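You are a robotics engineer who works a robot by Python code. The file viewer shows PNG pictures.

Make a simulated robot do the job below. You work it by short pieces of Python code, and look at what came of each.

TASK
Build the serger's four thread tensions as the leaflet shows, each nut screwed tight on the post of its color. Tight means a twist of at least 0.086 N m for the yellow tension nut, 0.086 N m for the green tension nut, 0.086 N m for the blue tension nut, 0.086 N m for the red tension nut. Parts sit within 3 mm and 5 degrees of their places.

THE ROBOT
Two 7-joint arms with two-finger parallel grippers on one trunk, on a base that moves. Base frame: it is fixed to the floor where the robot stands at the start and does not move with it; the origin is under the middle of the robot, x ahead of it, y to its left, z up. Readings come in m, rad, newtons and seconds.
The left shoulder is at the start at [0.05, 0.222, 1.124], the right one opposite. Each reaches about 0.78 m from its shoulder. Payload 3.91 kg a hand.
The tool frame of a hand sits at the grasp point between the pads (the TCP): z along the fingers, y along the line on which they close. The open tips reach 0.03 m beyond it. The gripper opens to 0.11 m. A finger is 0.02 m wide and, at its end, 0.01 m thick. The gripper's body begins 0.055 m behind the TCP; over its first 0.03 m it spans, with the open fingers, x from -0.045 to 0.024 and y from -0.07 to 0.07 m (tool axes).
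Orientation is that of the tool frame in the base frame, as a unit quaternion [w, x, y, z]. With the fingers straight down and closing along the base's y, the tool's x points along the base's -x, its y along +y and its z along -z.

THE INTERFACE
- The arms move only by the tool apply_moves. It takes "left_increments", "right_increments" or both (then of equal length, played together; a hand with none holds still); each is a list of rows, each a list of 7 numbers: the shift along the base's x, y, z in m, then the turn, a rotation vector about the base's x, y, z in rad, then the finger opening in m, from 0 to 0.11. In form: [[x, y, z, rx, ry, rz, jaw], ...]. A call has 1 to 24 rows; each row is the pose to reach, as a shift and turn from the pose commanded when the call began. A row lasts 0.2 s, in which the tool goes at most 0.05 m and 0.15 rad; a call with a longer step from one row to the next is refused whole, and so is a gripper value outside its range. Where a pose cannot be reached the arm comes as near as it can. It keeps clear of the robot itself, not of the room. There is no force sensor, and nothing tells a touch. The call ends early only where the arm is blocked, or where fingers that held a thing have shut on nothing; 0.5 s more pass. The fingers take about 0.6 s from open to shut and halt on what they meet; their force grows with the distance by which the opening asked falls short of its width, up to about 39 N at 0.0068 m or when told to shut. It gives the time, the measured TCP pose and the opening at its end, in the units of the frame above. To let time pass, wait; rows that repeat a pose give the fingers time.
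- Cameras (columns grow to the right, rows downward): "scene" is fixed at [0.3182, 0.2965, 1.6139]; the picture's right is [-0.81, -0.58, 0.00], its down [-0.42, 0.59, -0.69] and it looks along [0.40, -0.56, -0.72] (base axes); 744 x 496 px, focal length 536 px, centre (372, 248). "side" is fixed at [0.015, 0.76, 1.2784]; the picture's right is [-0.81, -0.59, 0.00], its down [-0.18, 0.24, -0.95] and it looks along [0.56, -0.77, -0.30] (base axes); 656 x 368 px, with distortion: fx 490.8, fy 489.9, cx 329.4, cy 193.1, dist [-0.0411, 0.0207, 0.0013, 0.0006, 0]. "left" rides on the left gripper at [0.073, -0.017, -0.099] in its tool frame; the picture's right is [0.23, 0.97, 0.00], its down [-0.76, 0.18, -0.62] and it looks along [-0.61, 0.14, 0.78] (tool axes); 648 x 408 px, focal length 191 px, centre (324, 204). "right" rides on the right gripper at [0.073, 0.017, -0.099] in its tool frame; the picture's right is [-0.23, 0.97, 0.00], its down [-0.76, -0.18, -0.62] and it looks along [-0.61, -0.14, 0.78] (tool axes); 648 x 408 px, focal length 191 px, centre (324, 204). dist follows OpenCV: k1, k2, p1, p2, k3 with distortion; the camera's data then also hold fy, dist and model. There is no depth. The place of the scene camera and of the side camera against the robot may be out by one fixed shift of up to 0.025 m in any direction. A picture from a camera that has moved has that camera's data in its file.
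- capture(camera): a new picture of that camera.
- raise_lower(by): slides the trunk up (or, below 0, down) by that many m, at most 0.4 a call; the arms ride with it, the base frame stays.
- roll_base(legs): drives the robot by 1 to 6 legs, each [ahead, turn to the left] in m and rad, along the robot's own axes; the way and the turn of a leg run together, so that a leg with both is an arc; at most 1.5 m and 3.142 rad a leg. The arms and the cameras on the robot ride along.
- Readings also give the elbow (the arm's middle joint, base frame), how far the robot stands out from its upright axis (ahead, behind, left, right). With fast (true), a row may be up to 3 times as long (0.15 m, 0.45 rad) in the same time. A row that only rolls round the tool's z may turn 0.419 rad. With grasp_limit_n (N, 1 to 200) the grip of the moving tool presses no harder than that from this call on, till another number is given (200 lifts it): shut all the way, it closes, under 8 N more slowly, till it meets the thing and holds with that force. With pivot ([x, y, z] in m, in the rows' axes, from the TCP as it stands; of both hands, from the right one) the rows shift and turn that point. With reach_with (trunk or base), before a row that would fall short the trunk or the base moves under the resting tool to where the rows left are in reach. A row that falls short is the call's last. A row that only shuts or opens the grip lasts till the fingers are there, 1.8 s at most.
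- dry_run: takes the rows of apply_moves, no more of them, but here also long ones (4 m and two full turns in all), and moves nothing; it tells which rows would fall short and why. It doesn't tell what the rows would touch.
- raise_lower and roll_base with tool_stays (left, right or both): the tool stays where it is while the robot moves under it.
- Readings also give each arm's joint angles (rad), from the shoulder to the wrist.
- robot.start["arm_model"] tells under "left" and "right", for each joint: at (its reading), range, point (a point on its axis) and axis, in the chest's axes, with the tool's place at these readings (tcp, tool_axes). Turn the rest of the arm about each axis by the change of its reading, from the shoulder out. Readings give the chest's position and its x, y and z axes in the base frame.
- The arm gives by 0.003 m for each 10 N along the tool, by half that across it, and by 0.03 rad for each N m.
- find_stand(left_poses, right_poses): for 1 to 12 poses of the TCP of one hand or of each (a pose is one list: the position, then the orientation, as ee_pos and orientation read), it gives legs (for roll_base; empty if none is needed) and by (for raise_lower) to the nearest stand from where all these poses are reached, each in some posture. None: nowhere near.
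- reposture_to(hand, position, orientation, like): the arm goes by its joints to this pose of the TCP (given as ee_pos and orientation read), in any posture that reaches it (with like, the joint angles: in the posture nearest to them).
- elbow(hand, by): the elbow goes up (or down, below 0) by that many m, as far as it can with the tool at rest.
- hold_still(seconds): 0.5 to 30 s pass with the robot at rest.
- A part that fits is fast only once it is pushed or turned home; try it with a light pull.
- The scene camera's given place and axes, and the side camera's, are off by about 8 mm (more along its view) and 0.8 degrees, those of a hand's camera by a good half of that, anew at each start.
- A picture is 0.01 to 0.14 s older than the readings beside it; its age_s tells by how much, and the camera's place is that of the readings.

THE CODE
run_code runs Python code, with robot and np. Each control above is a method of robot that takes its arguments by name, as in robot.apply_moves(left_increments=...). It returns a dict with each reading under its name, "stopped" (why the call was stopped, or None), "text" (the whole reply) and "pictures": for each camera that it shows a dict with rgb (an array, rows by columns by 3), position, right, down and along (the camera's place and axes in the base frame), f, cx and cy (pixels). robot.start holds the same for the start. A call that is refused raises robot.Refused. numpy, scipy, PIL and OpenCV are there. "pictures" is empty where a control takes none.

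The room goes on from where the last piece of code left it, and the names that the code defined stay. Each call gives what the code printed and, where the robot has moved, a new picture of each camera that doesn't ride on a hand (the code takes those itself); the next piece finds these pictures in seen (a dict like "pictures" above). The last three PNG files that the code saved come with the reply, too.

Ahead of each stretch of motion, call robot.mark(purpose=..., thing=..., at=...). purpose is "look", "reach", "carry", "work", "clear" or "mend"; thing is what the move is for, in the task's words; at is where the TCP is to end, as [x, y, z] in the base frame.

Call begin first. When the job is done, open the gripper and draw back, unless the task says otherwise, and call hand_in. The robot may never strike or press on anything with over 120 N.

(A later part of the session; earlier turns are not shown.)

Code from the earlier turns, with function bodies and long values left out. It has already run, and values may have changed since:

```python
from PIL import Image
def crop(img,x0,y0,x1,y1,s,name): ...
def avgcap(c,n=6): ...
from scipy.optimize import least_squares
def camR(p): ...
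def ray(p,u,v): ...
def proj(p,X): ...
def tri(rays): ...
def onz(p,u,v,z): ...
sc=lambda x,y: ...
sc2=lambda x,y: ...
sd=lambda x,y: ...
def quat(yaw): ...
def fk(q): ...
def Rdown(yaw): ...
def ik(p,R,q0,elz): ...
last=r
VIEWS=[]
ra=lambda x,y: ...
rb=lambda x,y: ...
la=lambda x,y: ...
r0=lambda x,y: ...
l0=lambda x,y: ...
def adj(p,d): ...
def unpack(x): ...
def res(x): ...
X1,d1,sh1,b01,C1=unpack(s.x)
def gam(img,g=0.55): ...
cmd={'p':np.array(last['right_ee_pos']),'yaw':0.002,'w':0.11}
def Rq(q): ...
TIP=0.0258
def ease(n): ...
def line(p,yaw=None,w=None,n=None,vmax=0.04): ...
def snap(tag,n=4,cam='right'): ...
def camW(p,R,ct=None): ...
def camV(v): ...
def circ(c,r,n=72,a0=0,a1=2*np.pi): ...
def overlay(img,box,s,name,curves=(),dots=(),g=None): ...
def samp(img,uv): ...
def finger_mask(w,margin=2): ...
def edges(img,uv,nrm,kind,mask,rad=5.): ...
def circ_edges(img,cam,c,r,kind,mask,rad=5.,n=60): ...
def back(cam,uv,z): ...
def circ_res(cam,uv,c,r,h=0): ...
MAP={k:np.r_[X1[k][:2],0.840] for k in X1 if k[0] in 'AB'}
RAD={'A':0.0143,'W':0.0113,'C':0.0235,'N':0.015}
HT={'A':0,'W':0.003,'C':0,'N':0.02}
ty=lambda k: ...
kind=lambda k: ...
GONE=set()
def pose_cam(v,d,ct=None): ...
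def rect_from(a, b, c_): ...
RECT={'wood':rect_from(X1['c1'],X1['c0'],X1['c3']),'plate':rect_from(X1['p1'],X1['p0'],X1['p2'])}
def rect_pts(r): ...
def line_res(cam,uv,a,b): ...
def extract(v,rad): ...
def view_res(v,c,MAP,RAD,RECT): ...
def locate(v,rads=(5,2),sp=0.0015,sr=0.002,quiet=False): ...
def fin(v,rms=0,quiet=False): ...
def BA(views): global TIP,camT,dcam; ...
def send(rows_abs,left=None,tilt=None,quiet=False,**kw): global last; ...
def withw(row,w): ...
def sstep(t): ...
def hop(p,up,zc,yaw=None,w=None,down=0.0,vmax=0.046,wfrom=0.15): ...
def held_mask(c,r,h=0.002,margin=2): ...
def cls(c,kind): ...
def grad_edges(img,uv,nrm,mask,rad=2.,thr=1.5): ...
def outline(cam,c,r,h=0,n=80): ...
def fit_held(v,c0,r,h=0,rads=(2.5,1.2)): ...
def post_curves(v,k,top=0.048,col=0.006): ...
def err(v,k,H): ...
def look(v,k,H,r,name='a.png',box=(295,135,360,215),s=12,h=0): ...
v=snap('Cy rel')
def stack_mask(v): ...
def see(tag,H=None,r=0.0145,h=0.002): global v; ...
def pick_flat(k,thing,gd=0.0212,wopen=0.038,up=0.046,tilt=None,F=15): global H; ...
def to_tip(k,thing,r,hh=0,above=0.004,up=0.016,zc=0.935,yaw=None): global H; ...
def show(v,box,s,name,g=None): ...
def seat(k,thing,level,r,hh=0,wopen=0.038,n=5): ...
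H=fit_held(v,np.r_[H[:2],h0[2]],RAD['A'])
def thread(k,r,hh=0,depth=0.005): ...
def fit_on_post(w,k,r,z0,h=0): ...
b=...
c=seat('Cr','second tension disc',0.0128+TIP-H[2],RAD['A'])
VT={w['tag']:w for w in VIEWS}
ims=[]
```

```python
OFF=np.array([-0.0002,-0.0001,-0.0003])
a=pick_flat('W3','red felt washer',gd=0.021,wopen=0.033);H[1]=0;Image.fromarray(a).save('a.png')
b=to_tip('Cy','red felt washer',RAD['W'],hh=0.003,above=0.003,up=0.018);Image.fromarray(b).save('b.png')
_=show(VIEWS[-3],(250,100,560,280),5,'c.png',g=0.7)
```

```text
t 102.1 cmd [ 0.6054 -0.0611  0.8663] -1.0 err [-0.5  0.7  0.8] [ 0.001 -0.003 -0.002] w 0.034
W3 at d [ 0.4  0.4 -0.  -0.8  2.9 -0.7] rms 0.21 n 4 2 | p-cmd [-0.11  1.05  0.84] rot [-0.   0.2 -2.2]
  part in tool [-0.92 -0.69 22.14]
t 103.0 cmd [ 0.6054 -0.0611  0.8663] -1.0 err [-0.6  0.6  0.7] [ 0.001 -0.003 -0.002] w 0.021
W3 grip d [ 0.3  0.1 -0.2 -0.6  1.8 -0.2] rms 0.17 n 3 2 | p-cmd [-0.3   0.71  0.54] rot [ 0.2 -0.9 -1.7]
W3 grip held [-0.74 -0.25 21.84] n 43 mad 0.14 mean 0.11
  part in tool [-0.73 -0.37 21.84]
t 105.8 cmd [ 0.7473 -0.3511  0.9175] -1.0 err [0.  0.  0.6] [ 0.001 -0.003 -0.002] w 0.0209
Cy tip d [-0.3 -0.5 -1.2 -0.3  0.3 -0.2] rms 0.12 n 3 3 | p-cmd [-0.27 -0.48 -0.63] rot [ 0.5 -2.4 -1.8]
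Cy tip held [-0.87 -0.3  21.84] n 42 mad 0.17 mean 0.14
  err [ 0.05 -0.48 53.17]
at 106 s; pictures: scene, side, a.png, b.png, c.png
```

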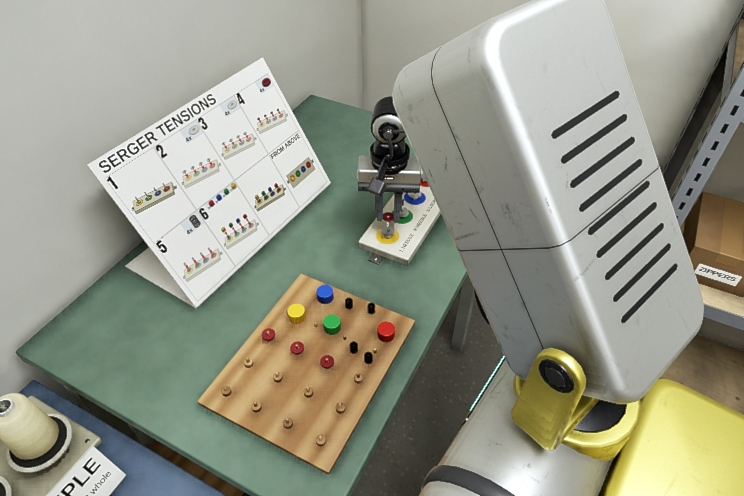

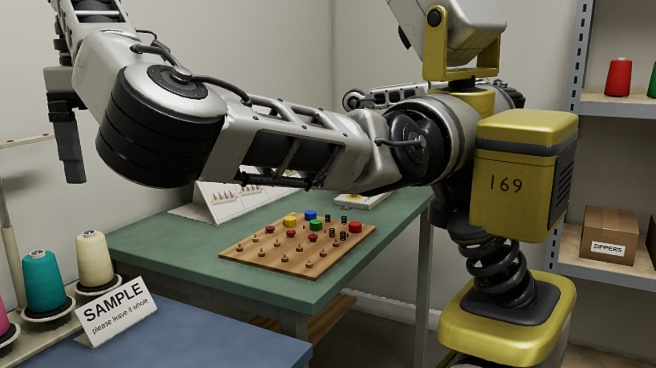

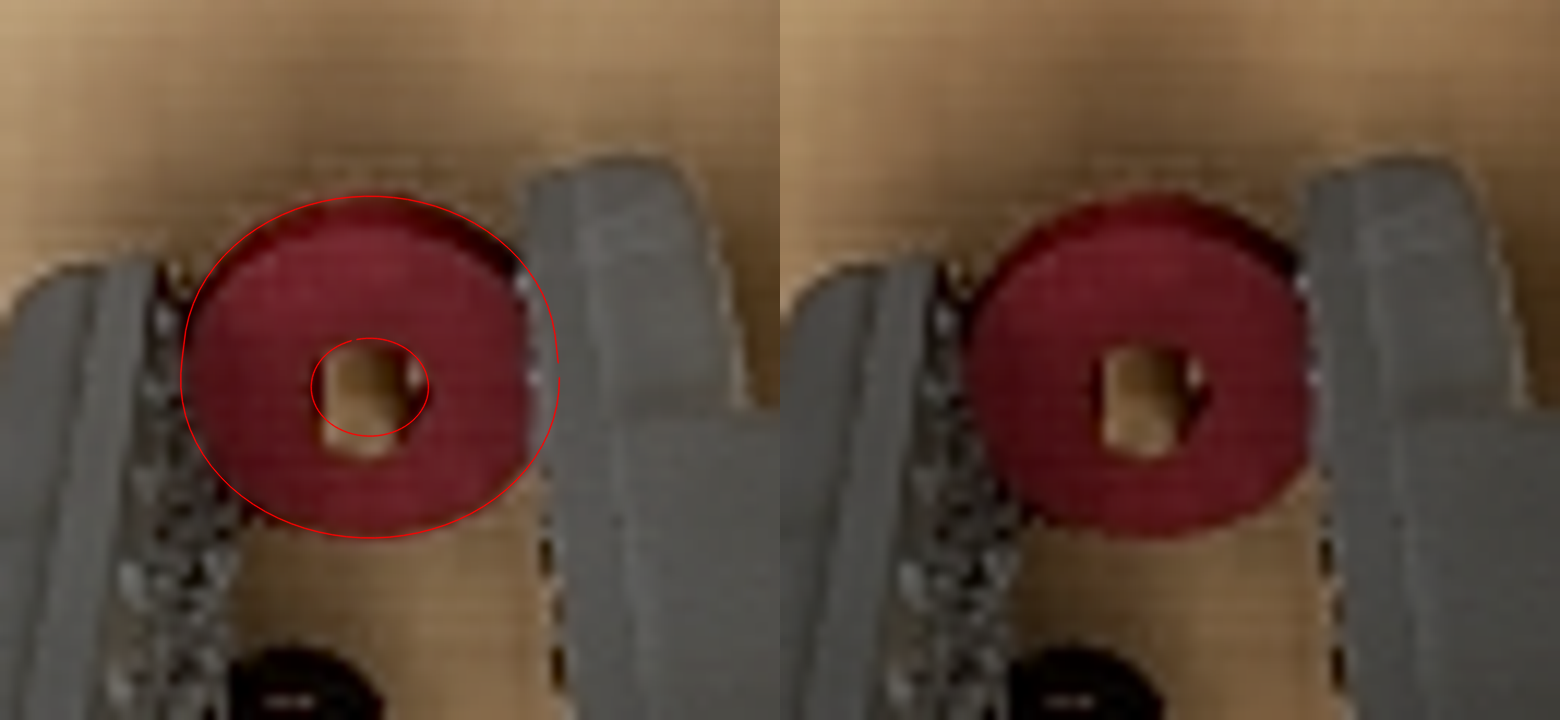

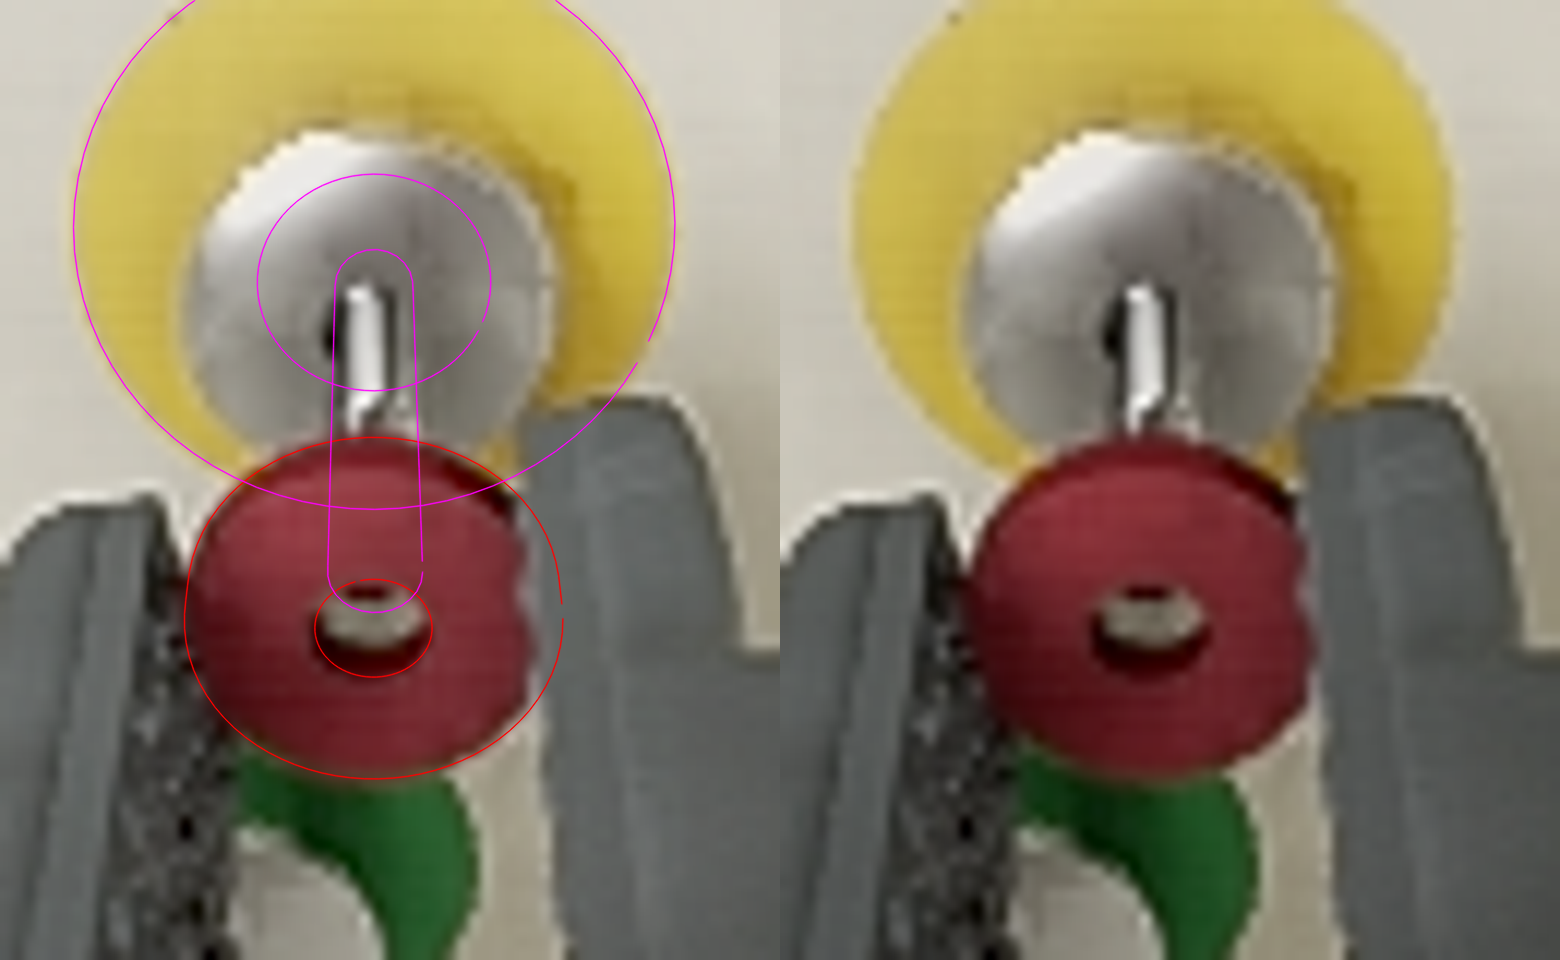

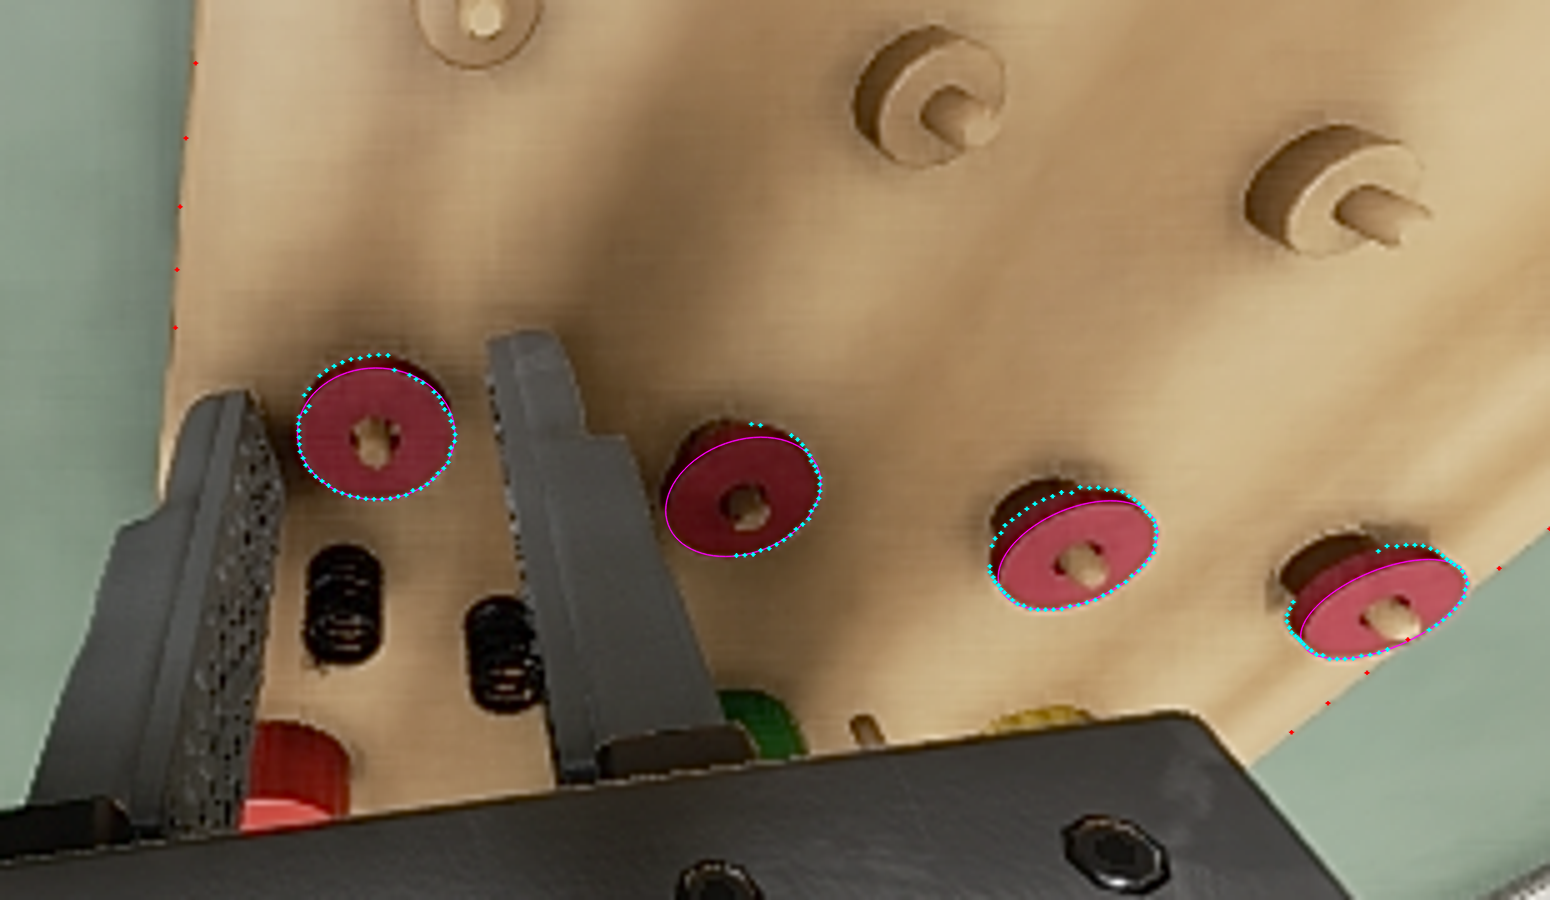

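```python
def locate(v,rads=(5,2),sp=0.001,sr=0.001,quiet=False):
    free=v['tag'].endswith((' at',' grip',' tip'))
    for rad in rads:
        extract(v,rad)
        pr=lambda d:(np.array(v['last']['right_ee_pos'])+d[:3]-v['cmd']['p']-OFF)/(0.0004 if free else 0.003)
        f=lambda d:np.concatenate(view_res(v,pose_cam(v,d),MAP,RAD,RECT)+[d[:3]/sp]+[d[3:]/sr,pr(d)]*3)
        s=least_squares(f,v.get('d',np.zeros(6)),loss='soft_l1',x_scale=1e-3);v['d']=s.x
    fin(v,0.5*np.sqrt(np.mean(s.fun**2)),quiet)
ims=[]
for k,nxt,kn in [('Cy','W2','Cg'),('Cg','W1','Cb')]:
    H[1]=0.8*np.clip(v['held'][1],-.0006,.0004)
    thread(k,RAD['W'],0.003,0.006);ims.append(seat(k,'red felt washer',0.0155+TIP-H[2],RAD['W'],0.003,wopen=0.033,n=4));fit_on_post(v,k,RAD['W'],0.017,0.003)
    pick_flat(nxt,'red felt washer',gd=0.021,wopen=0.033);H[1]=-.0002
    b=to_tip(kn,'red felt washer',RAD['W'],hh=0.003,above=0.003,up=0.018)
Image.fromarray(np.hstack(ims)).save('c.png');Image.fromarray(b).save('b.png')
```

```text
t 106.7 cmd [ 0.7474 -0.3507  0.9087] -1.0 err [ 0.1 -0.  -0.4] [ 0.     0.    -0.002] w 0.0209
Cy in d [ 0.2 -0.1 -0.4  0.  -0.  -0.1] rms 0.11 n 3 3 | p-cmd [ 0.34 -0.19 -0.82] rot [ 0.  -0.  -1.6]
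Cy in held [-0.78 -0.26 21.84] n 42 mad 0.09 mean -0.01
  err [ 0.54  0.15 44.19]
t 107.9 cmd [ 0.7471 -0.3507  0.8837] -1.0 err [ 0.1 -0.5 -0.1] [ 0.001 -0.003 -0.002] w 0.0209
Cy down d [-0.2  0.  -0.  -0.   0.1  0.1] rms 0.12 n 2 3 | p-cmd [-0.07 -0.41 -0.1 ] rot [ 0.8 -2.7 -1.5]
Cy down held [-0.54 -0.48 21.84] n 36 mad 0.19 mean 0.16
  err [-0.14 -0.15 19.88]
t 108.5 cmd [ 0.7471 -0.3507  0.8837] -1.0 err [ 0.  -0.6 -0.1] [ 0.001 -0.003 -0.002] w 0.0327
Cy rel d [-0.1  0.  -0.1 -0.   0.1  0.1] rms 0.13 n 2 3 | p-cmd [-0.13 -0.51 -0.19] rot [ 0.8 -2.7 -1.5]
Cy rel level,side mm [17.18 -0.24]
t 111.3 cmd [ 0.6626 -0.0529  0.8663] -1.0 err [-0.7  0.3 -0.4] [ 0.001 -0.003 -0.002] w 0.0327
W2 at d [ 0.7  0.4  0.1 -0.2  0.4  0.4] rms 0.22 n 4 2 | p-cmd [-0.    0.7  -0.21] rot [ 0.6 -2.3 -1.1]
  part in tool [-0.55 -0.64 21.09]
t 112.3 cmd [ 0.6626 -0.0529  0.8663] -1.0 err [-0.3 -0.2 -0.4] [ 0.001 -0.003 -0.002] w 0.0207
W2 grip d [ 0.6  0.3  0.2  0.  -0.1  0.4] rms 0.28 n 4 2 | p-cmd [ 0.27  0.17 -0.18] rot [ 0.8 -2.8 -1.2]
W2 grip held [-0.35 -0.47 21.12] n 40 mad 0.11 mean 0.09
  part in tool [ 0.04 -0.6  21.12]
t 115.3 cmd [ 0.7567 -0.4166  0.9168] -1.0 err [-0.9 -0.6 -0.3] [ 0.001 -0.003 -0.002] w 0.0207
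Cg tip d [ 0.4  0.1 -0.4 -0.3  0.1  0.2] rms 0.17 n 4 3 | p-cmd [-0.5  -0.45 -0.65] rot [ 0.5 -2.6 -1.4]
Cg tip held [-0.57 -0.5  21.12] n 41 mad 0.15 mean 0.09
  err [-0.13 -0.53 53.15]
t 116.4 cmd [ 0.7569 -0.4161  0.908 ] -1.0 err [-0.2  0.5  1. ] [ 0.001 -0.003 -0.002] w 0.0207
Cg in d [-0.  -1.  -1.6 -0.2  0.1 -0. ] rms 0.16 n 4 3 | p-cmd [-0.18 -0.51 -0.64] rot [ 0.6 -2.7 -1.6]
Cg in held [-0.48 -0.45 21.12] n 41 mad 0.19 mean 0.05
  err [ 0.21 -0.18 44.39]
t 117.5 cmd [ 0.7567 -0.416   0.8835] -1.0 err [ 0.8 -0.3 -0.1] [ 0.001 -0.003 -0.002] w 0.0207
Cg down d [-0.9 -0.3 -0.2 -0.1  0.1 -0. ] rms 0.16 n 3 2 | p-cmd [-0.13 -0.55 -0.31] rot [ 0.7 -2.7 -1.6]
Cg down held [-0.4  -0.26 21.12] n 32 mad 0.33 mean 0.07
  err [ 0.14 -0.11 20.2 ]
t 118.0 cmd [ 0.7567 -0.416   0.8835] -1.0 err [ 0.8 -0.2 -0.2] [ 0.001 -0.003 -0.002] w 0.0329
Cg rel d [-0.9 -0.3 -0.3 -0.1  0.1  0.1] rms 0.15 n 3 2 | p-cmd [-0.17 -0.51 -0.45] rot [ 0.7 -2.6 -1.4]
Cg rel level,side mm [16.59  0.  ]
t 121.1 cmd [ 0.7198 -0.0449  0.8663] -1.0 err [-0.6 -0.1 -0.8] [ 0.001 -0.003 -0.002] w 0.0329
W1 at d [-0.1  0.2  0.9 -0.5  1.9  0.5] rms 0.26 n 3 3 | p-cmd [-0.73  0.11  0.12] rot [ 0.3 -0.8 -1.1]
  part in tool [-0.46  0.32 21.42]
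t 122.1 cmd [ 0.7198 -0.0449  0.8663] -1.0 err [-0.3 -0.1 -1. ] [ 0.001 -0.003 -0.002] w 0.021
W1 grip d [-0.2  0.   0.9 -0.2  0.8  0.3] rms 0.22 n 2 3 | p-cmd [-0.54 -0.04 -0.01] rot [ 0.6 -1.9 -1.3]
W1 grip held [-0.57 -0.18 21.29] n 39 mad 0.15 mean 0.1
  part in tool [-0.22  0.22 21.29]
t 125.3 cmd [ 0.7656 -0.4818  0.9169] -1.0 err [-0.1 -0.8  0.3] [-0.003 -0.001 -0.001] w 0.0209
Cb tip d [-0.6  1.  -0.6  0.3  0.2 -0.2] rms 0.18 n 3 3 | p-cmd [-0.62  0.14 -0.39] rot [-2.4 -0.6 -0.8]
Cb tip held [-0.73 -0.17 21.29] n 41 mad 0.15 mean 0.08
  err [-0.32  0.06 53.41]
at 125 s; pictures: scene, side, c.png, b.png
```

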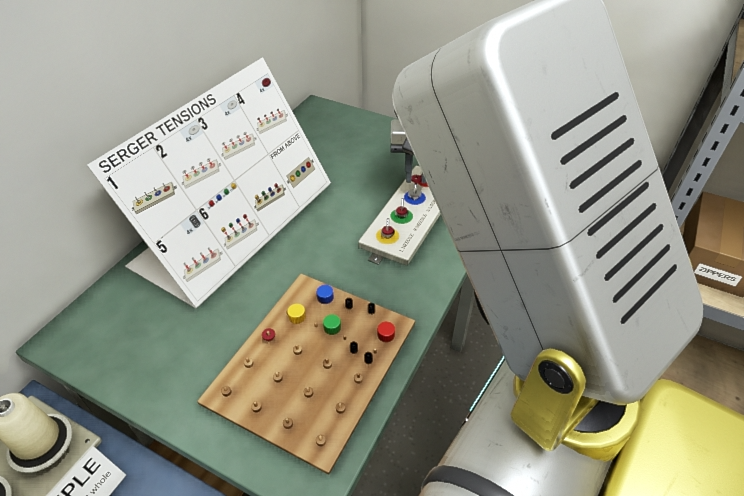

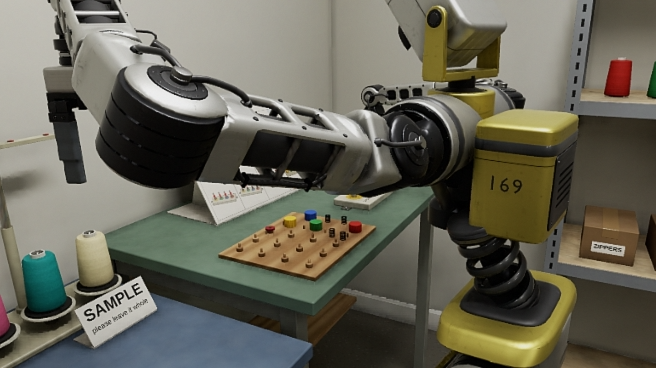

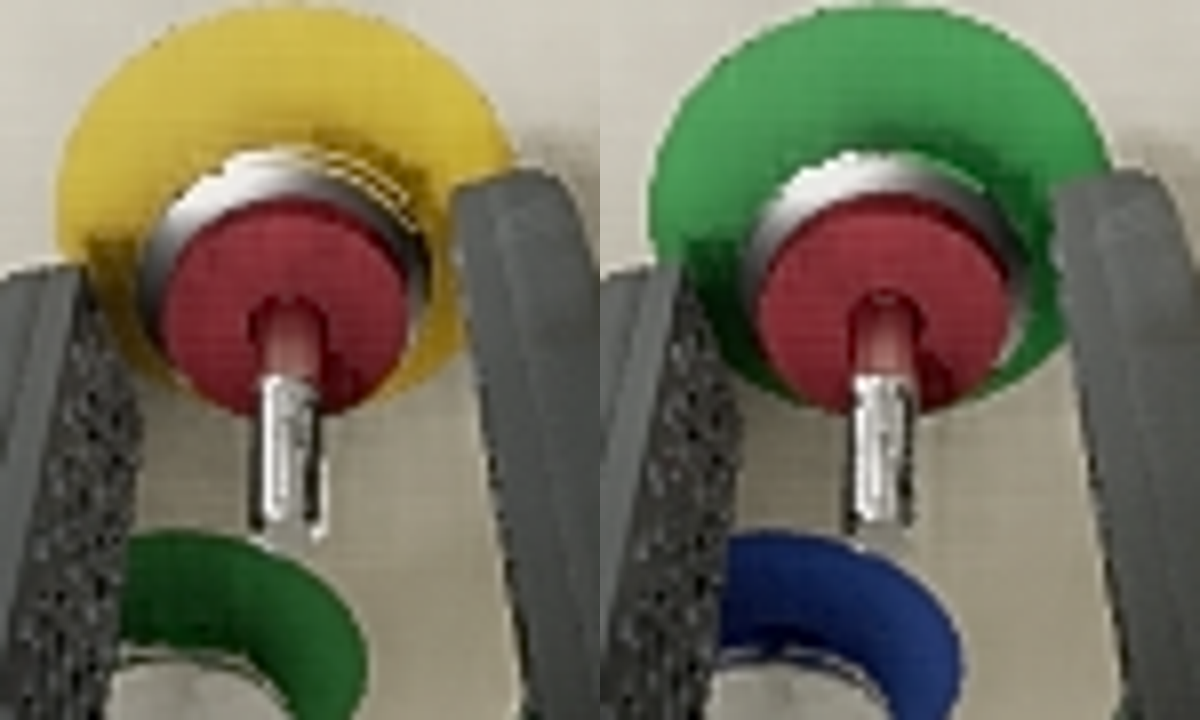

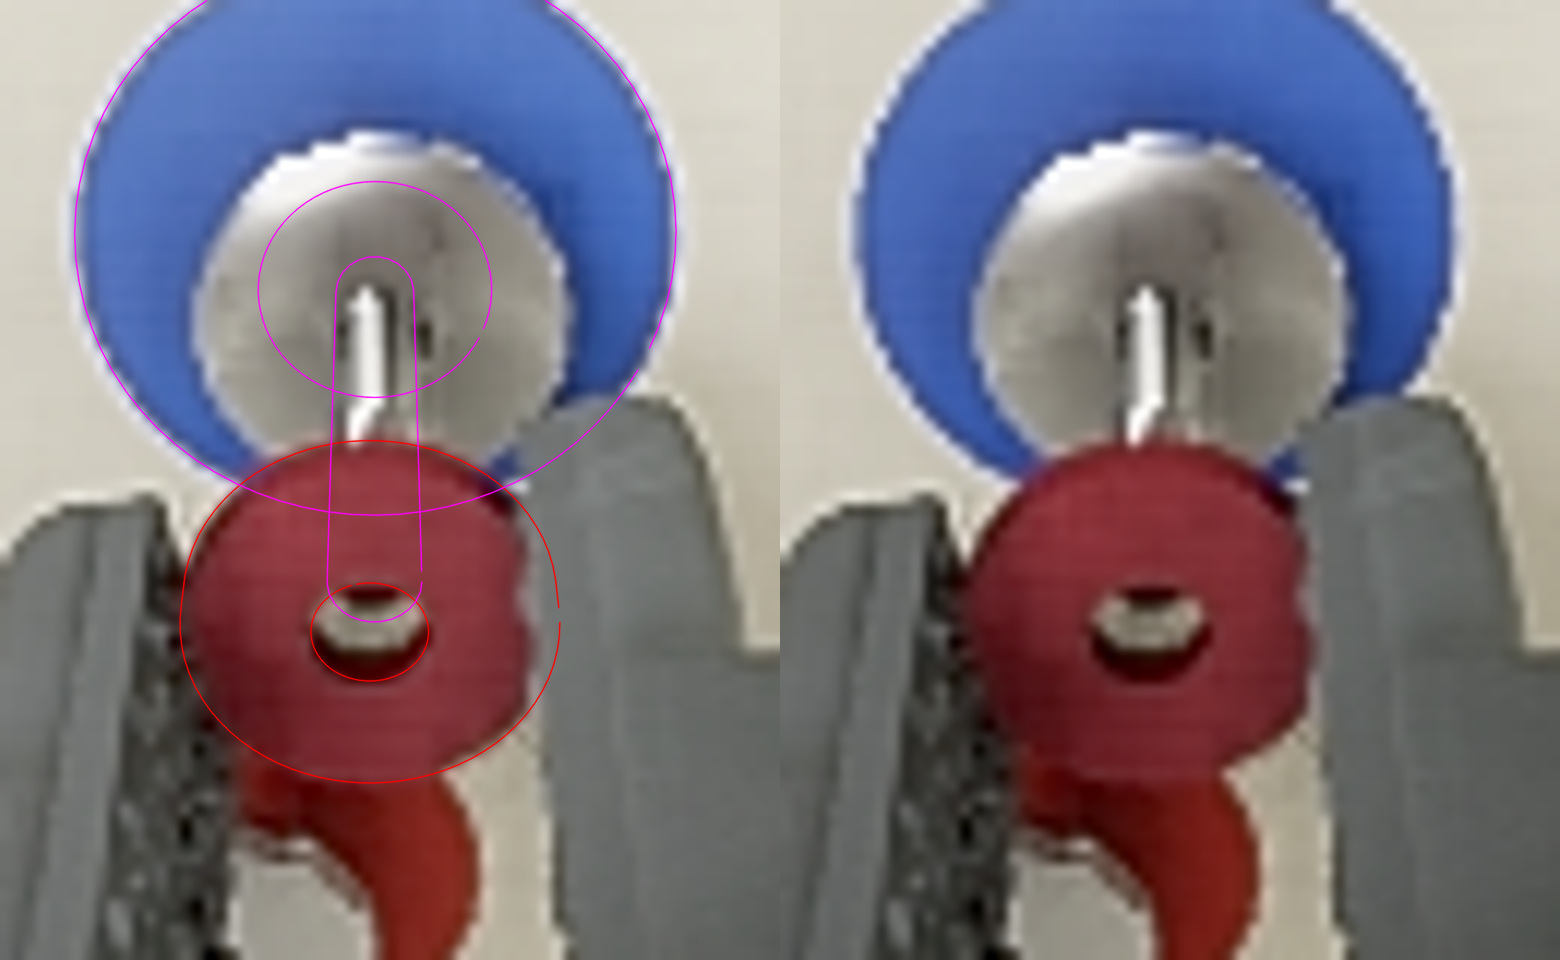

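```python
ims=[]
H[1]=0.8*np.clip(v['held'][1],-.0006,.0004)
thread('Cb',RAD['W'],0.003,0.006);ims.append(seat('Cb','red felt washer',0.0155+TIP-H[2],RAD['W'],0.003,wopen=0.033,n=4));fit_on_post(v,'Cb',RAD['W'],0.017,0.003)
pick_flat('W0','red felt washer',gd=0.021,wopen=0.033);H[1]=-.0002
b=to_tip('Cr','red felt washer',RAD['W'],hh=0.003,above=0.003,up=0.018);Image.fromarray(b).save('b.png')
H[1]=0.8*np.clip(v['held'][1],-.0006,.0004);assert np.hypot(*err(v,'Cr',H)[:2])<0.0012
thread('Cr',RAD['W'],0.003,0.006);ims.append(seat('Cr','red felt washer',0.0155+TIP-H[2],RAD['W'],0.003,wopen=0.033,n=4));fit_on_post(v,'Cr',RAD['W'],0.017,0.003)
Image.fromarray(np.hstack(ims)).save('c.png')
VT={w['tag']:w for w in VIEWS}
show(VT['W1 at'],(100,130,460,290),4,'a.png',g=0.7);_=show(VT['W0 at'],(30,110,400,290),4,'b.png',g=0.7)
```

```text
t 126.3 cmd [ 0.7657 -0.4818  0.908 ] -1.0 err [ 0.4 -0.4 -0.4] [-0.002  0.001 -0.001] w 0.0209
Cb in d [-0.3  0.  -0.   0.1 -0.  -0.6] rms 0.17 n 3 3 | p-cmd [ 0.11 -0.41 -0.43] rot [-1.6  0.9 -1.2]
Cb in held [-0.63 -0.17 21.29] n 39 mad 0.1 mean 0.06
  err [ 0.55 -0.46 44.42]
t 127.4 cmd [ 0.7653 -0.4815  0.8833] -1.0 err [-0.8 -1.5  0.1] [-0.003 -0.001 -0.001] w 0.0209
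Cb down d [ 0.3  1.  -0.3  0.4  0.  -0.6] rms 0.19 n 3 3 | p-cmd [-0.51 -0.47 -0.13] rot [-2.4 -0.8 -1.2]
Cb down held [-0.57 -0.23 21.29] n 28 mad 0.19 mean 0.12
  err [-0.36 -0.25 20.  ]
t 128.0 cmd [ 0.7653 -0.4815  0.8833] -1.0 err [-0.8 -1.3 -0.1] [-0.003 -0.001 -0.001] w 0.0327
Cb rel d [ 0.3  1.  -0.1  0.2  0.1 -0.5] rms 0.17 n 3 3 | p-cmd [-0.51 -0.34 -0.21] rot [-2.5 -0.7 -1.1]
Cb rel level,side mm [16.86 -0.7 ]
t 131.5 cmd [ 0.777  -0.037   0.8663] -1.0 err [ 1.1 -0.4 -0.5] [-0.003 -0.001 -0.001] w 0.0327
W0 at d [-1.4  0.2  0.1  0.2  0.4  0.1] rms 0.25 n 3 3 | p-cmd [-0.32 -0.16 -0.34] rot [-2.5 -0.4 -0.5]
  part in tool [ 0.04  0.15 20.96]
t 132.6 cmd [ 0.777  -0.037   0.8663] -1.0 err [ 1.2 -0.5 -0.6] [-0.001 -0.002 -0.002] w 0.0208
W0 grip d [-1.3  0.2  0.3 -0.   0.4  0.5] rms 0.23 n 2 3 | p-cmd [-0.14 -0.31 -0.29] rot [-1.  -1.3 -1.1]
W0 grip held [-0.25 -0.91 21.01] n 32 mad 0.15 mean 0.01
  part in tool [ 0.24  0.05 21.01]
t 136.2 cmd [ 0.7748 -0.5474  0.9167] -1.0 err [-0.2 -1.3 -1.1] [-0.003 -0.001  0.001] w 0.0208
Cr tip d [ 0.2  0.8  0.7 -0.  -0.2 -0.7] rms 0.19 n 2 3 | p-cmd [ 0.02 -0.4  -0.36] rot [-2.7 -1.   0.5]
Cr tip held [-0.13 -0.15 21.01] n 40 mad 0.19 mean 0.19
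  err [ 0.18 -0.27 53.44]
t 137.1 cmd [ 0.7746 -0.5473  0.9077] -1.0 err [-0.7 -0.1  0.1] [ 0.002 -0.001 -0.002] w 0.0208
Cr in d [ 0.1 -0.  -0.5 -0.1  0.  -0.2] rms 0.14 n 2 3 | p-cmd [-0.63 -0.1  -0.43] rot [ 1.7 -0.9 -1.7]
Cr in held [-0.07 -0.26 21.01] n 40 mad 0.18 mean 0.17
  err [-0.57  0.29 44.41]
t 138.2 cmd [ 0.7749 -0.5475  0.8833] -1.0 err [-0.3  0.7  0.5] [-0.003 -0.001 -0.002] w 0.0208
Cr down d [ 0.  -0.  -0.4  0.   0.  -0.2] rms 0.14 n 2 3 | p-cmd [-0.34  0.69  0.09] rot [-2.7 -0.8 -1.7]
Cr down held [-0.1  -0.3  21.01] n 36 mad 0.24 mean 0.1
  err [ 0.06  0.81 20.5 ]
t 138.8 cmd [ 0.7749 -0.5475  0.8833] -1.0 err [-0.2  0.9  0.4] [-0.003 -0.001 -0.002] w 0.0326
Cr rel d [-0.  -0.1 -0.5  0.   0.  -0.1] rms 0.15 n 2 3 | p-cmd [-0.26  0.83 -0.08] rot [-2.7 -0.8 -1.7]
Cr rel level,side mm [16.71 -0.21]
at 139 s; pictures: scene, side, c.png, a.png, b.png
```

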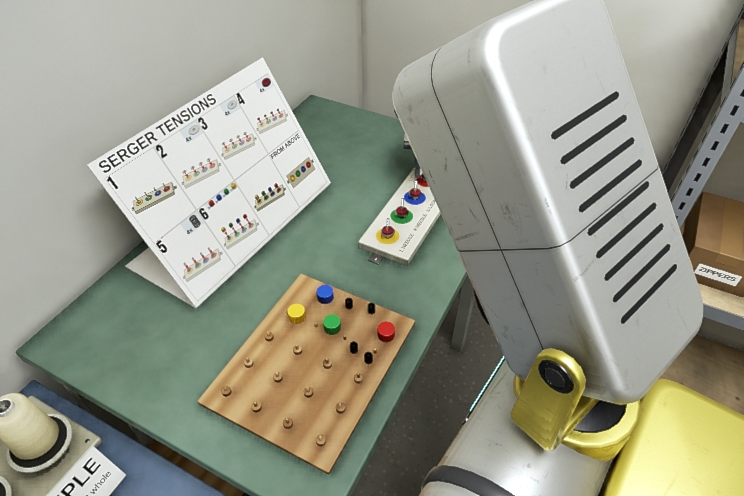

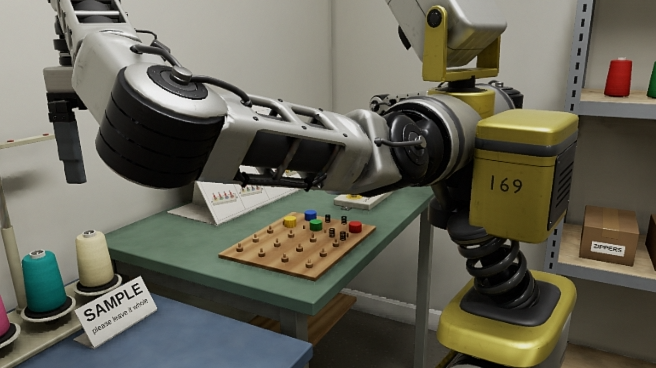

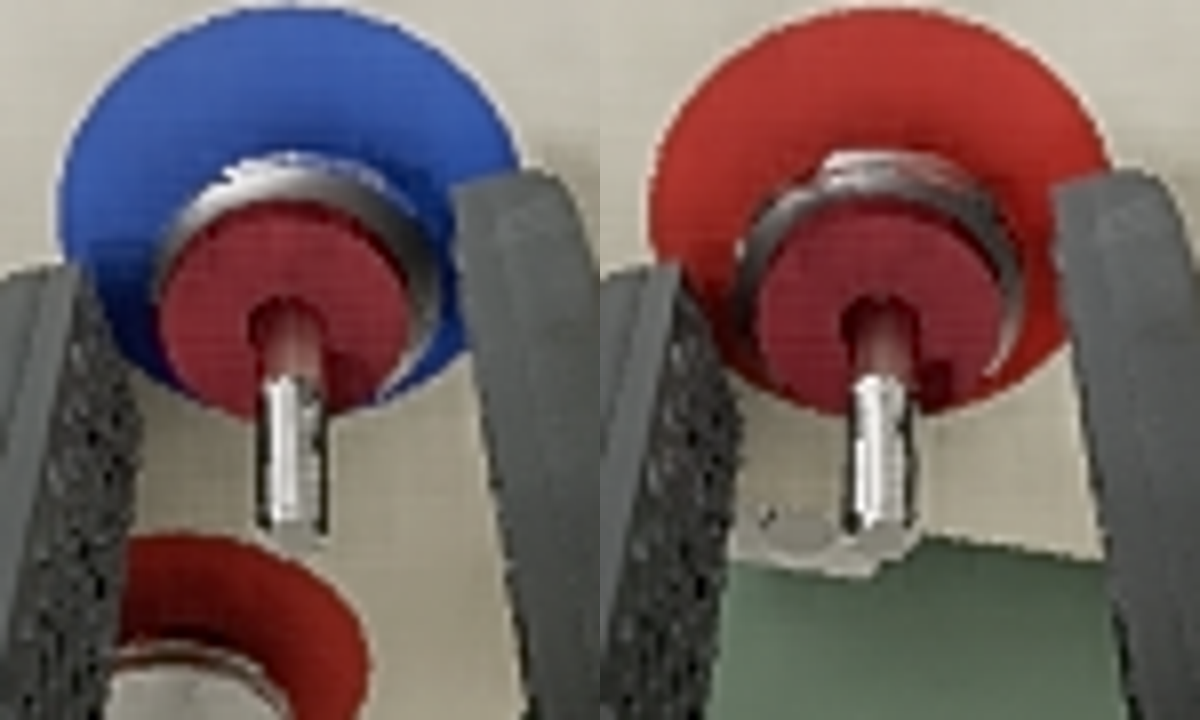

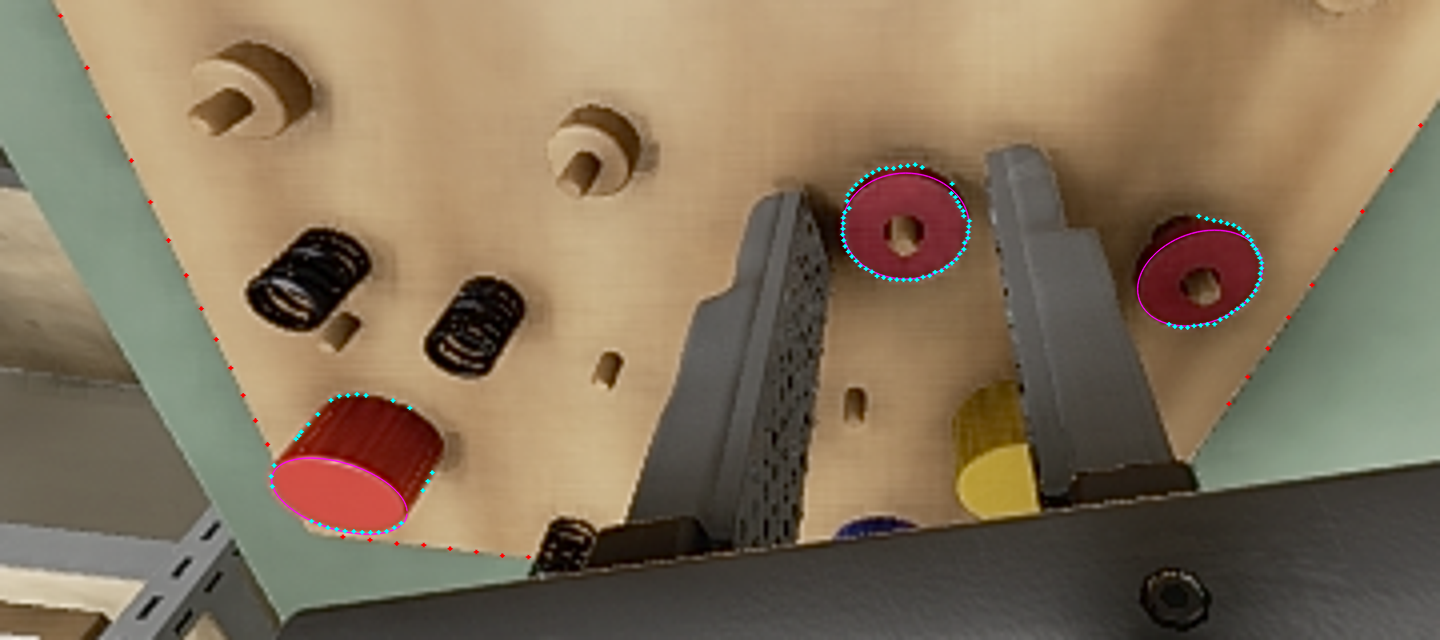

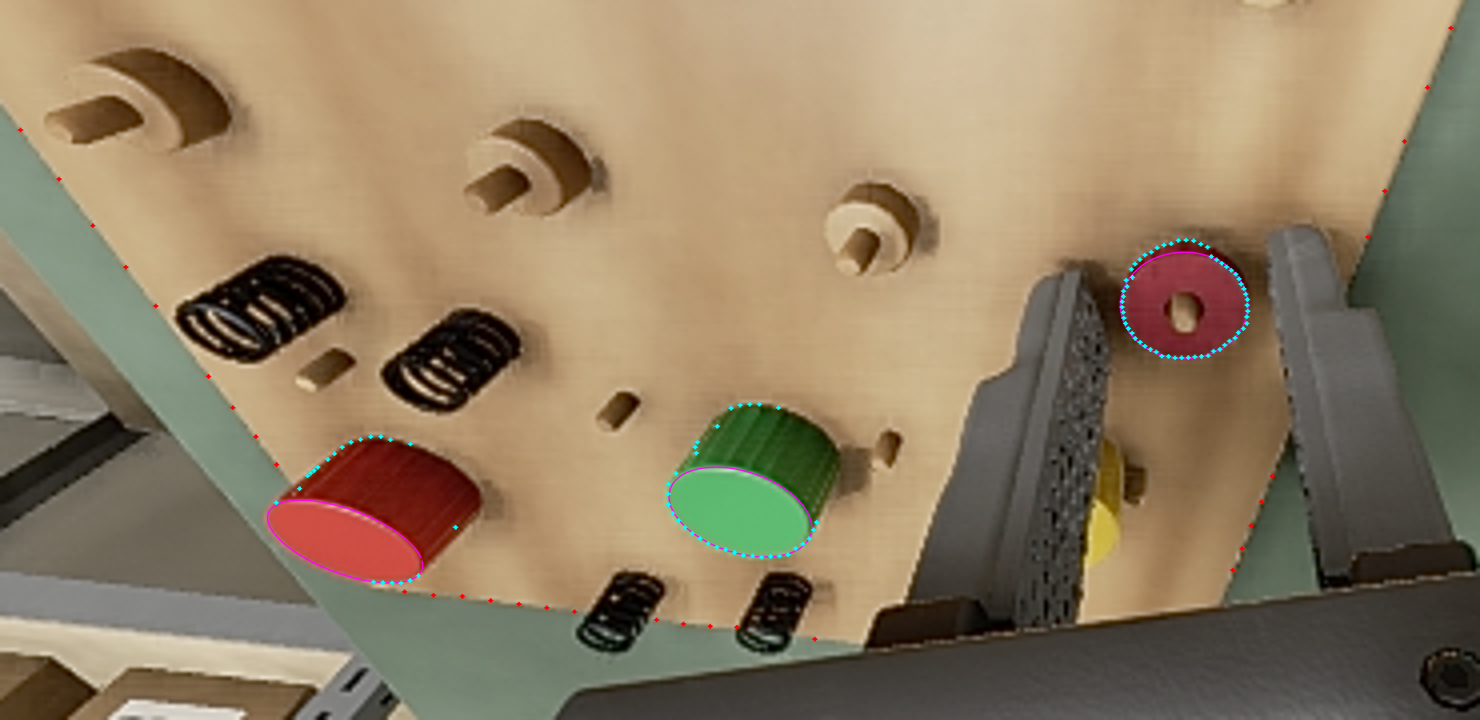

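```python
SP={k:np.r_[X1[k][:2]+[0.0015,-0.002],0.853] for k in['S0','S1','S2','S3']};rs,hs,zs=0.0072,0.021,0.853
vs=[VT[t] for t in['stand','A3 high','B1 at','B0 at','W3 at','W2 at','W1 at','W0 at','W1 grip','W0 grip']]
for w in vs: locate(w,rads=(2,),quiet=True)
for rad in(4,2):
    EE=[]
    for w in vs:
        m=finger_mask(w['last']['right_width'],3)
        for i,k in enumerate(SP):
            e=edges(w['rgb'],*outline(w['cam'],SP[k],rs,hs,50),'dark',m,rad)
            if len(e)>8:EE.append((w,i,e))
    f=lambda x:np.concatenate([circ_res(w['cam'],e,np.r_[x[2*i:2*i+2],x[8]],x[9],x[10])/.4 for w,i,e in EE])
    s=least_squares(f,np.r_[np.concatenate([SP[k][:2] for k in SP]),zs,rs,hs],loss='cauchy',x_scale=1e-3)
    zs,rs,hs=s.x[8:]
    for i,k in enumerate(SP):SP[k]=np.r_[s.x[2*i:2*i+2],zs]
print(SP,rs,hs,np.median(np.abs(s.fun))*.4)
w0,w1=VT['W0 at'],VT['W1 at']
PEG=[]
for a,b in [((308,380),(331,342)),((608,418),(604,380)),((886,460),(856,418))]:
    X,e=tri([ray(w0['cam'],30+a[0]/4,110+a[1]/4),ray(w1['cam'],100+b[0]/4,130+b[1]/4)]);PEG.append(X);print('peg top',X,np.array(e))
print('peg4 base',onz(w0['cam'],30+1133/4,110+473/4,0.832),'peg3 base',onz(w0['cam'],30+891/4,110+438/4,0.832),'peg2',onz(w0['cam'],30+628/4,110+400/4,0.832),'peg1',onz(w0['cam'],30+342/4,110+359/4,0.832))
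_=overlay(w0['rgb'],(65,165,245,280),8,'a.png',curves=[(outline(w0['cam'],SP[k],rs,hs)[0],(0,255,255)) for k in SP],g=0.6)
```

```text
{'S0': array([ 0.7069, -0.1701,  0.8498]), 'S1': array([ 0.6675, -0.1842,  0.8498]), 'S2': array([ 0.644 , -0.1009,  0.8498]), 'S3': array([ 0.6125, -0.0988,  0.8498])} 0.006695099815590704 0.017092368021047 0.13875291590912928
peg top [ 0.6139 -0.1174  0.8408] [0.0003 0.0003]
peg top [ 0.6706 -0.1095  0.8398] [0.0001 0.0001]
peg top [ 0.7284 -0.1041  0.838 ] [0.0002 0.0002]
peg4 base [ 0.7844 -0.0946  0.832 ] peg3 base [ 0.7276 -0.1028  0.832 ] peg2 [ 0.6704 -0.1111  0.832 ] peg1 [ 0.6127 -0.1196  0.832 ]
at 139 s; pictures: a.png
```

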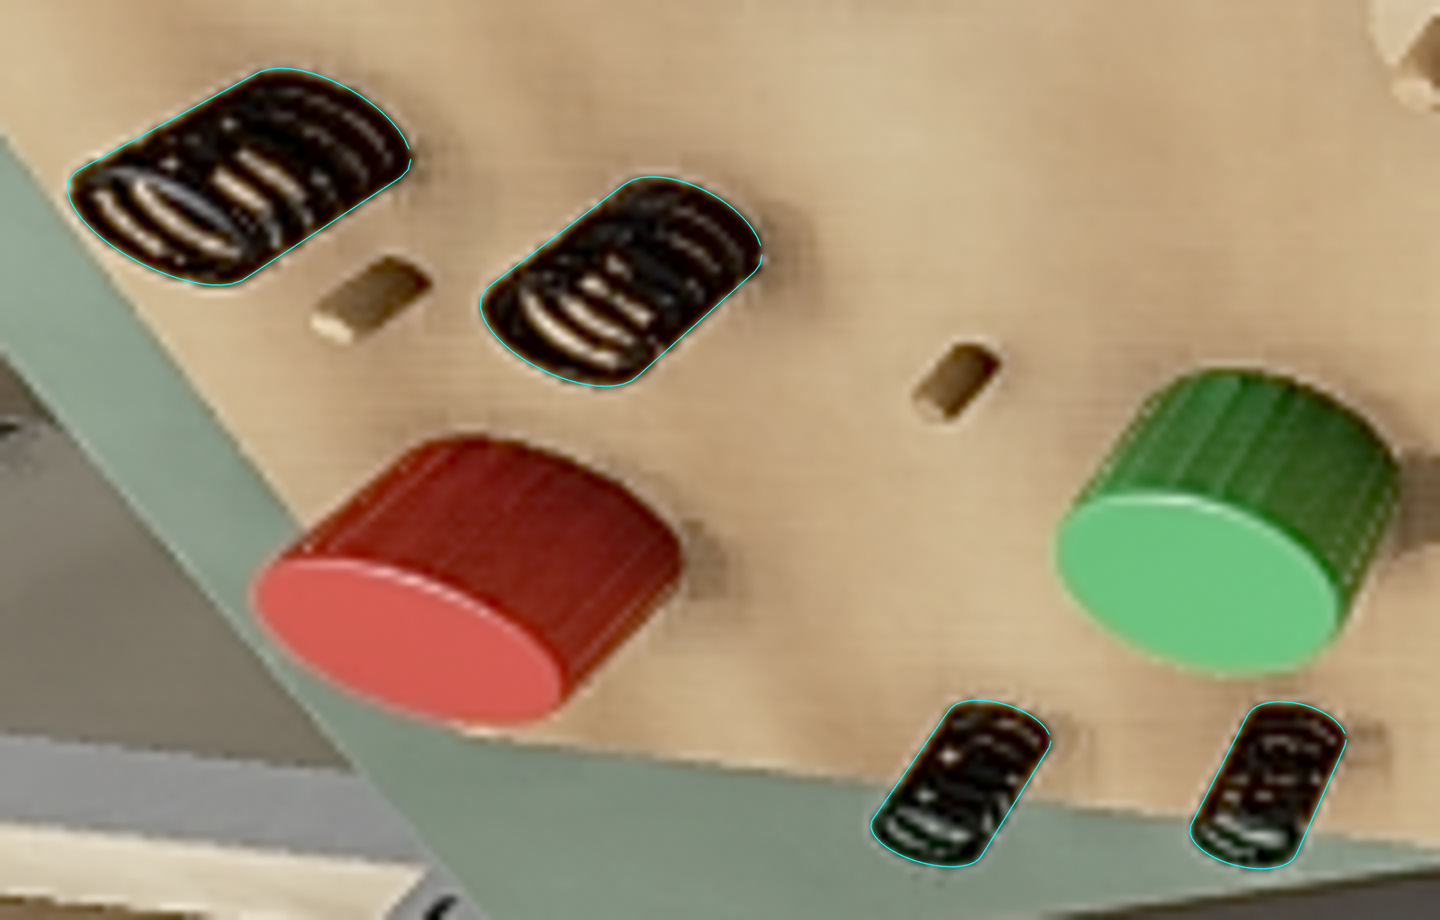

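```python
for w in VIEWS: w['gone']=set(w.get('gone',()))|{'S0','S1','S2','S3'}
MAP.update(SP);RAD['S']=0.0067;HT['S']=0.0172
kind=lambda k:{'A':'disc','W':'wash','S':'dark'}.get(ty(k),k[1])
def view_res(v,c,MAP,RAD,RECT):
    r=[circ_res(c,e,MAP[k],RAD[ty(k)],HT[ty(k)])/{'A':.5,'C':.5,'W':1.2,'N':.9,'S':.7}[ty(k)] for k,e in v['E'].items()]
    for (k,i),e in v['L'].items():
        Q=rect_pts(RECT[k]);r.append(line_res(c,e,Q[i],Q[(i+1)%4])/0.6)
    return r
def _extract(v,rad):
    c=pose_cam(v,v.get('d',np.zeros(6)));m=finger_mask(v['last']['right_width']);E={}
    if 'xmask' in v: m=m|v['xmask']
    for k in MAP:
        if k in v.setdefault('gone',set(GONE)) or (MAP[k]-c['position'])@c['along']<0.05:continue
        e=edges(v['rgb'],*outline(c,MAP[k],RAD[ty(k)],HT[ty(k)],60),kind(k),m,rad)
        if len(e)>=10:E[k]=e
    v['E']=E
def pick(k,thing,gd,wopen,yaw=None,up=0.046,zc=0.935,F=15,down=0.022):
    global H
    tgt=MAP[k]+[0,0,gd]-OFF;r=RAD[ty(k)];hh=HT[ty(k)]
    robot.mark(purpose="reach",thing=thing,at=tgt.round(4).tolist())
    send(hop(tgt,up,zc,w=wopen,down=down,yaw=yaw),quiet=True)
    v=see(k+' at');h0=v['R'].T@(MAP[k]-v['p']);print('  part in tool',(h0*1e3).round(2))
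    assert np.abs(h0-[0,0,gd]).max()<0.002,'off'
    row=np.r_[cmd['p'],cmd['yaw'],0.];rows=[row]
    if abs(h0[1])>0.0012: row[:3]+=v['R']@[0,h0[1],0];rows=[withw(row,wopen),row]
    send(rows,grasp_limit_n=F,quiet=True);GONE.add(k)
    assert 2*r-0.0045<last['right_width']<2*r+0.0015,'grip'
    v=see(k+' grip',h0,r+.0005,hh+.002);h1=v['R'].T@(MAP[k]-v['p']);H=fit_held(v,(h0+h1)/2,r,hh);print('  part in tool',(h1*1e3).round(2))
    return look(v,None,H,r,None,box=(295,150,360,220),h=hh)
a=pick('S3','tension spring',0.0165,0.022,yaw=-0.8,up=0.036,F=14);Image.fromarray(a).save('a.png')
b=to_tip('Cy','tension spring',RAD['S'],hh=HT['S'],above=0.004,up=0.024,zc=0.945);Image.fromarray(b).save('b.png')
```

```text
t 142.4 cmd [ 0.6127 -0.0987  0.8666] -0.8 err [-0.  -0.6 -1.2] [ 0.006 -0.    -0.003] w 0.0218
S3 at d [ 0.1  0.4  0.2 -0.2  0.3 -0.2] rms 0.34 n 2 2 | p-cmd [ 0.14 -0.15 -1.06] rot [ 6.1 -0.2 -3.1]
  part in tool [ 0.2  -0.28 15.74]
t 143.7 cmd [ 0.6127 -0.0987  0.8666] -0.8 err [-0.2 -0.6 -0.3] [ 0.002 -0.001 -0.001] w 0.0133
S3 grip d [ 0.6  0.5  0.   0.  -0.1 -0.3] rms 0.38 n 2 2 | p-cmd [ 0.42 -0.07 -0.31] rot [ 1.9 -0.9 -1.4]
S3 grip held [-0.33 -0.52 16.11] n 27 mad 0.09 mean 0.08
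  part in tool [ 0.4  -0.5  16.49]
t 146.3 cmd [ 0.7478 -0.3512  0.927 ] -0.8 err [ 0.1 -0.4 -0.6] [ 0.003  0.001 -0.001] w 0.0133
Cy tip d [-0.1  0.6  0.3  0.  -0.1 -1. ] rms 0.19 n 3 3 | p-cmd [-0.03  0.11 -0.31] rot [ 2.7  0.9 -2.2]
Cy tip held [-0.37 -0.42 16.11] n 27 mad 0.06 mean -0.01
  err [ 0.18  0.22 68.69]
at 146 s; pictures: scene, side, a.png, b.png
```

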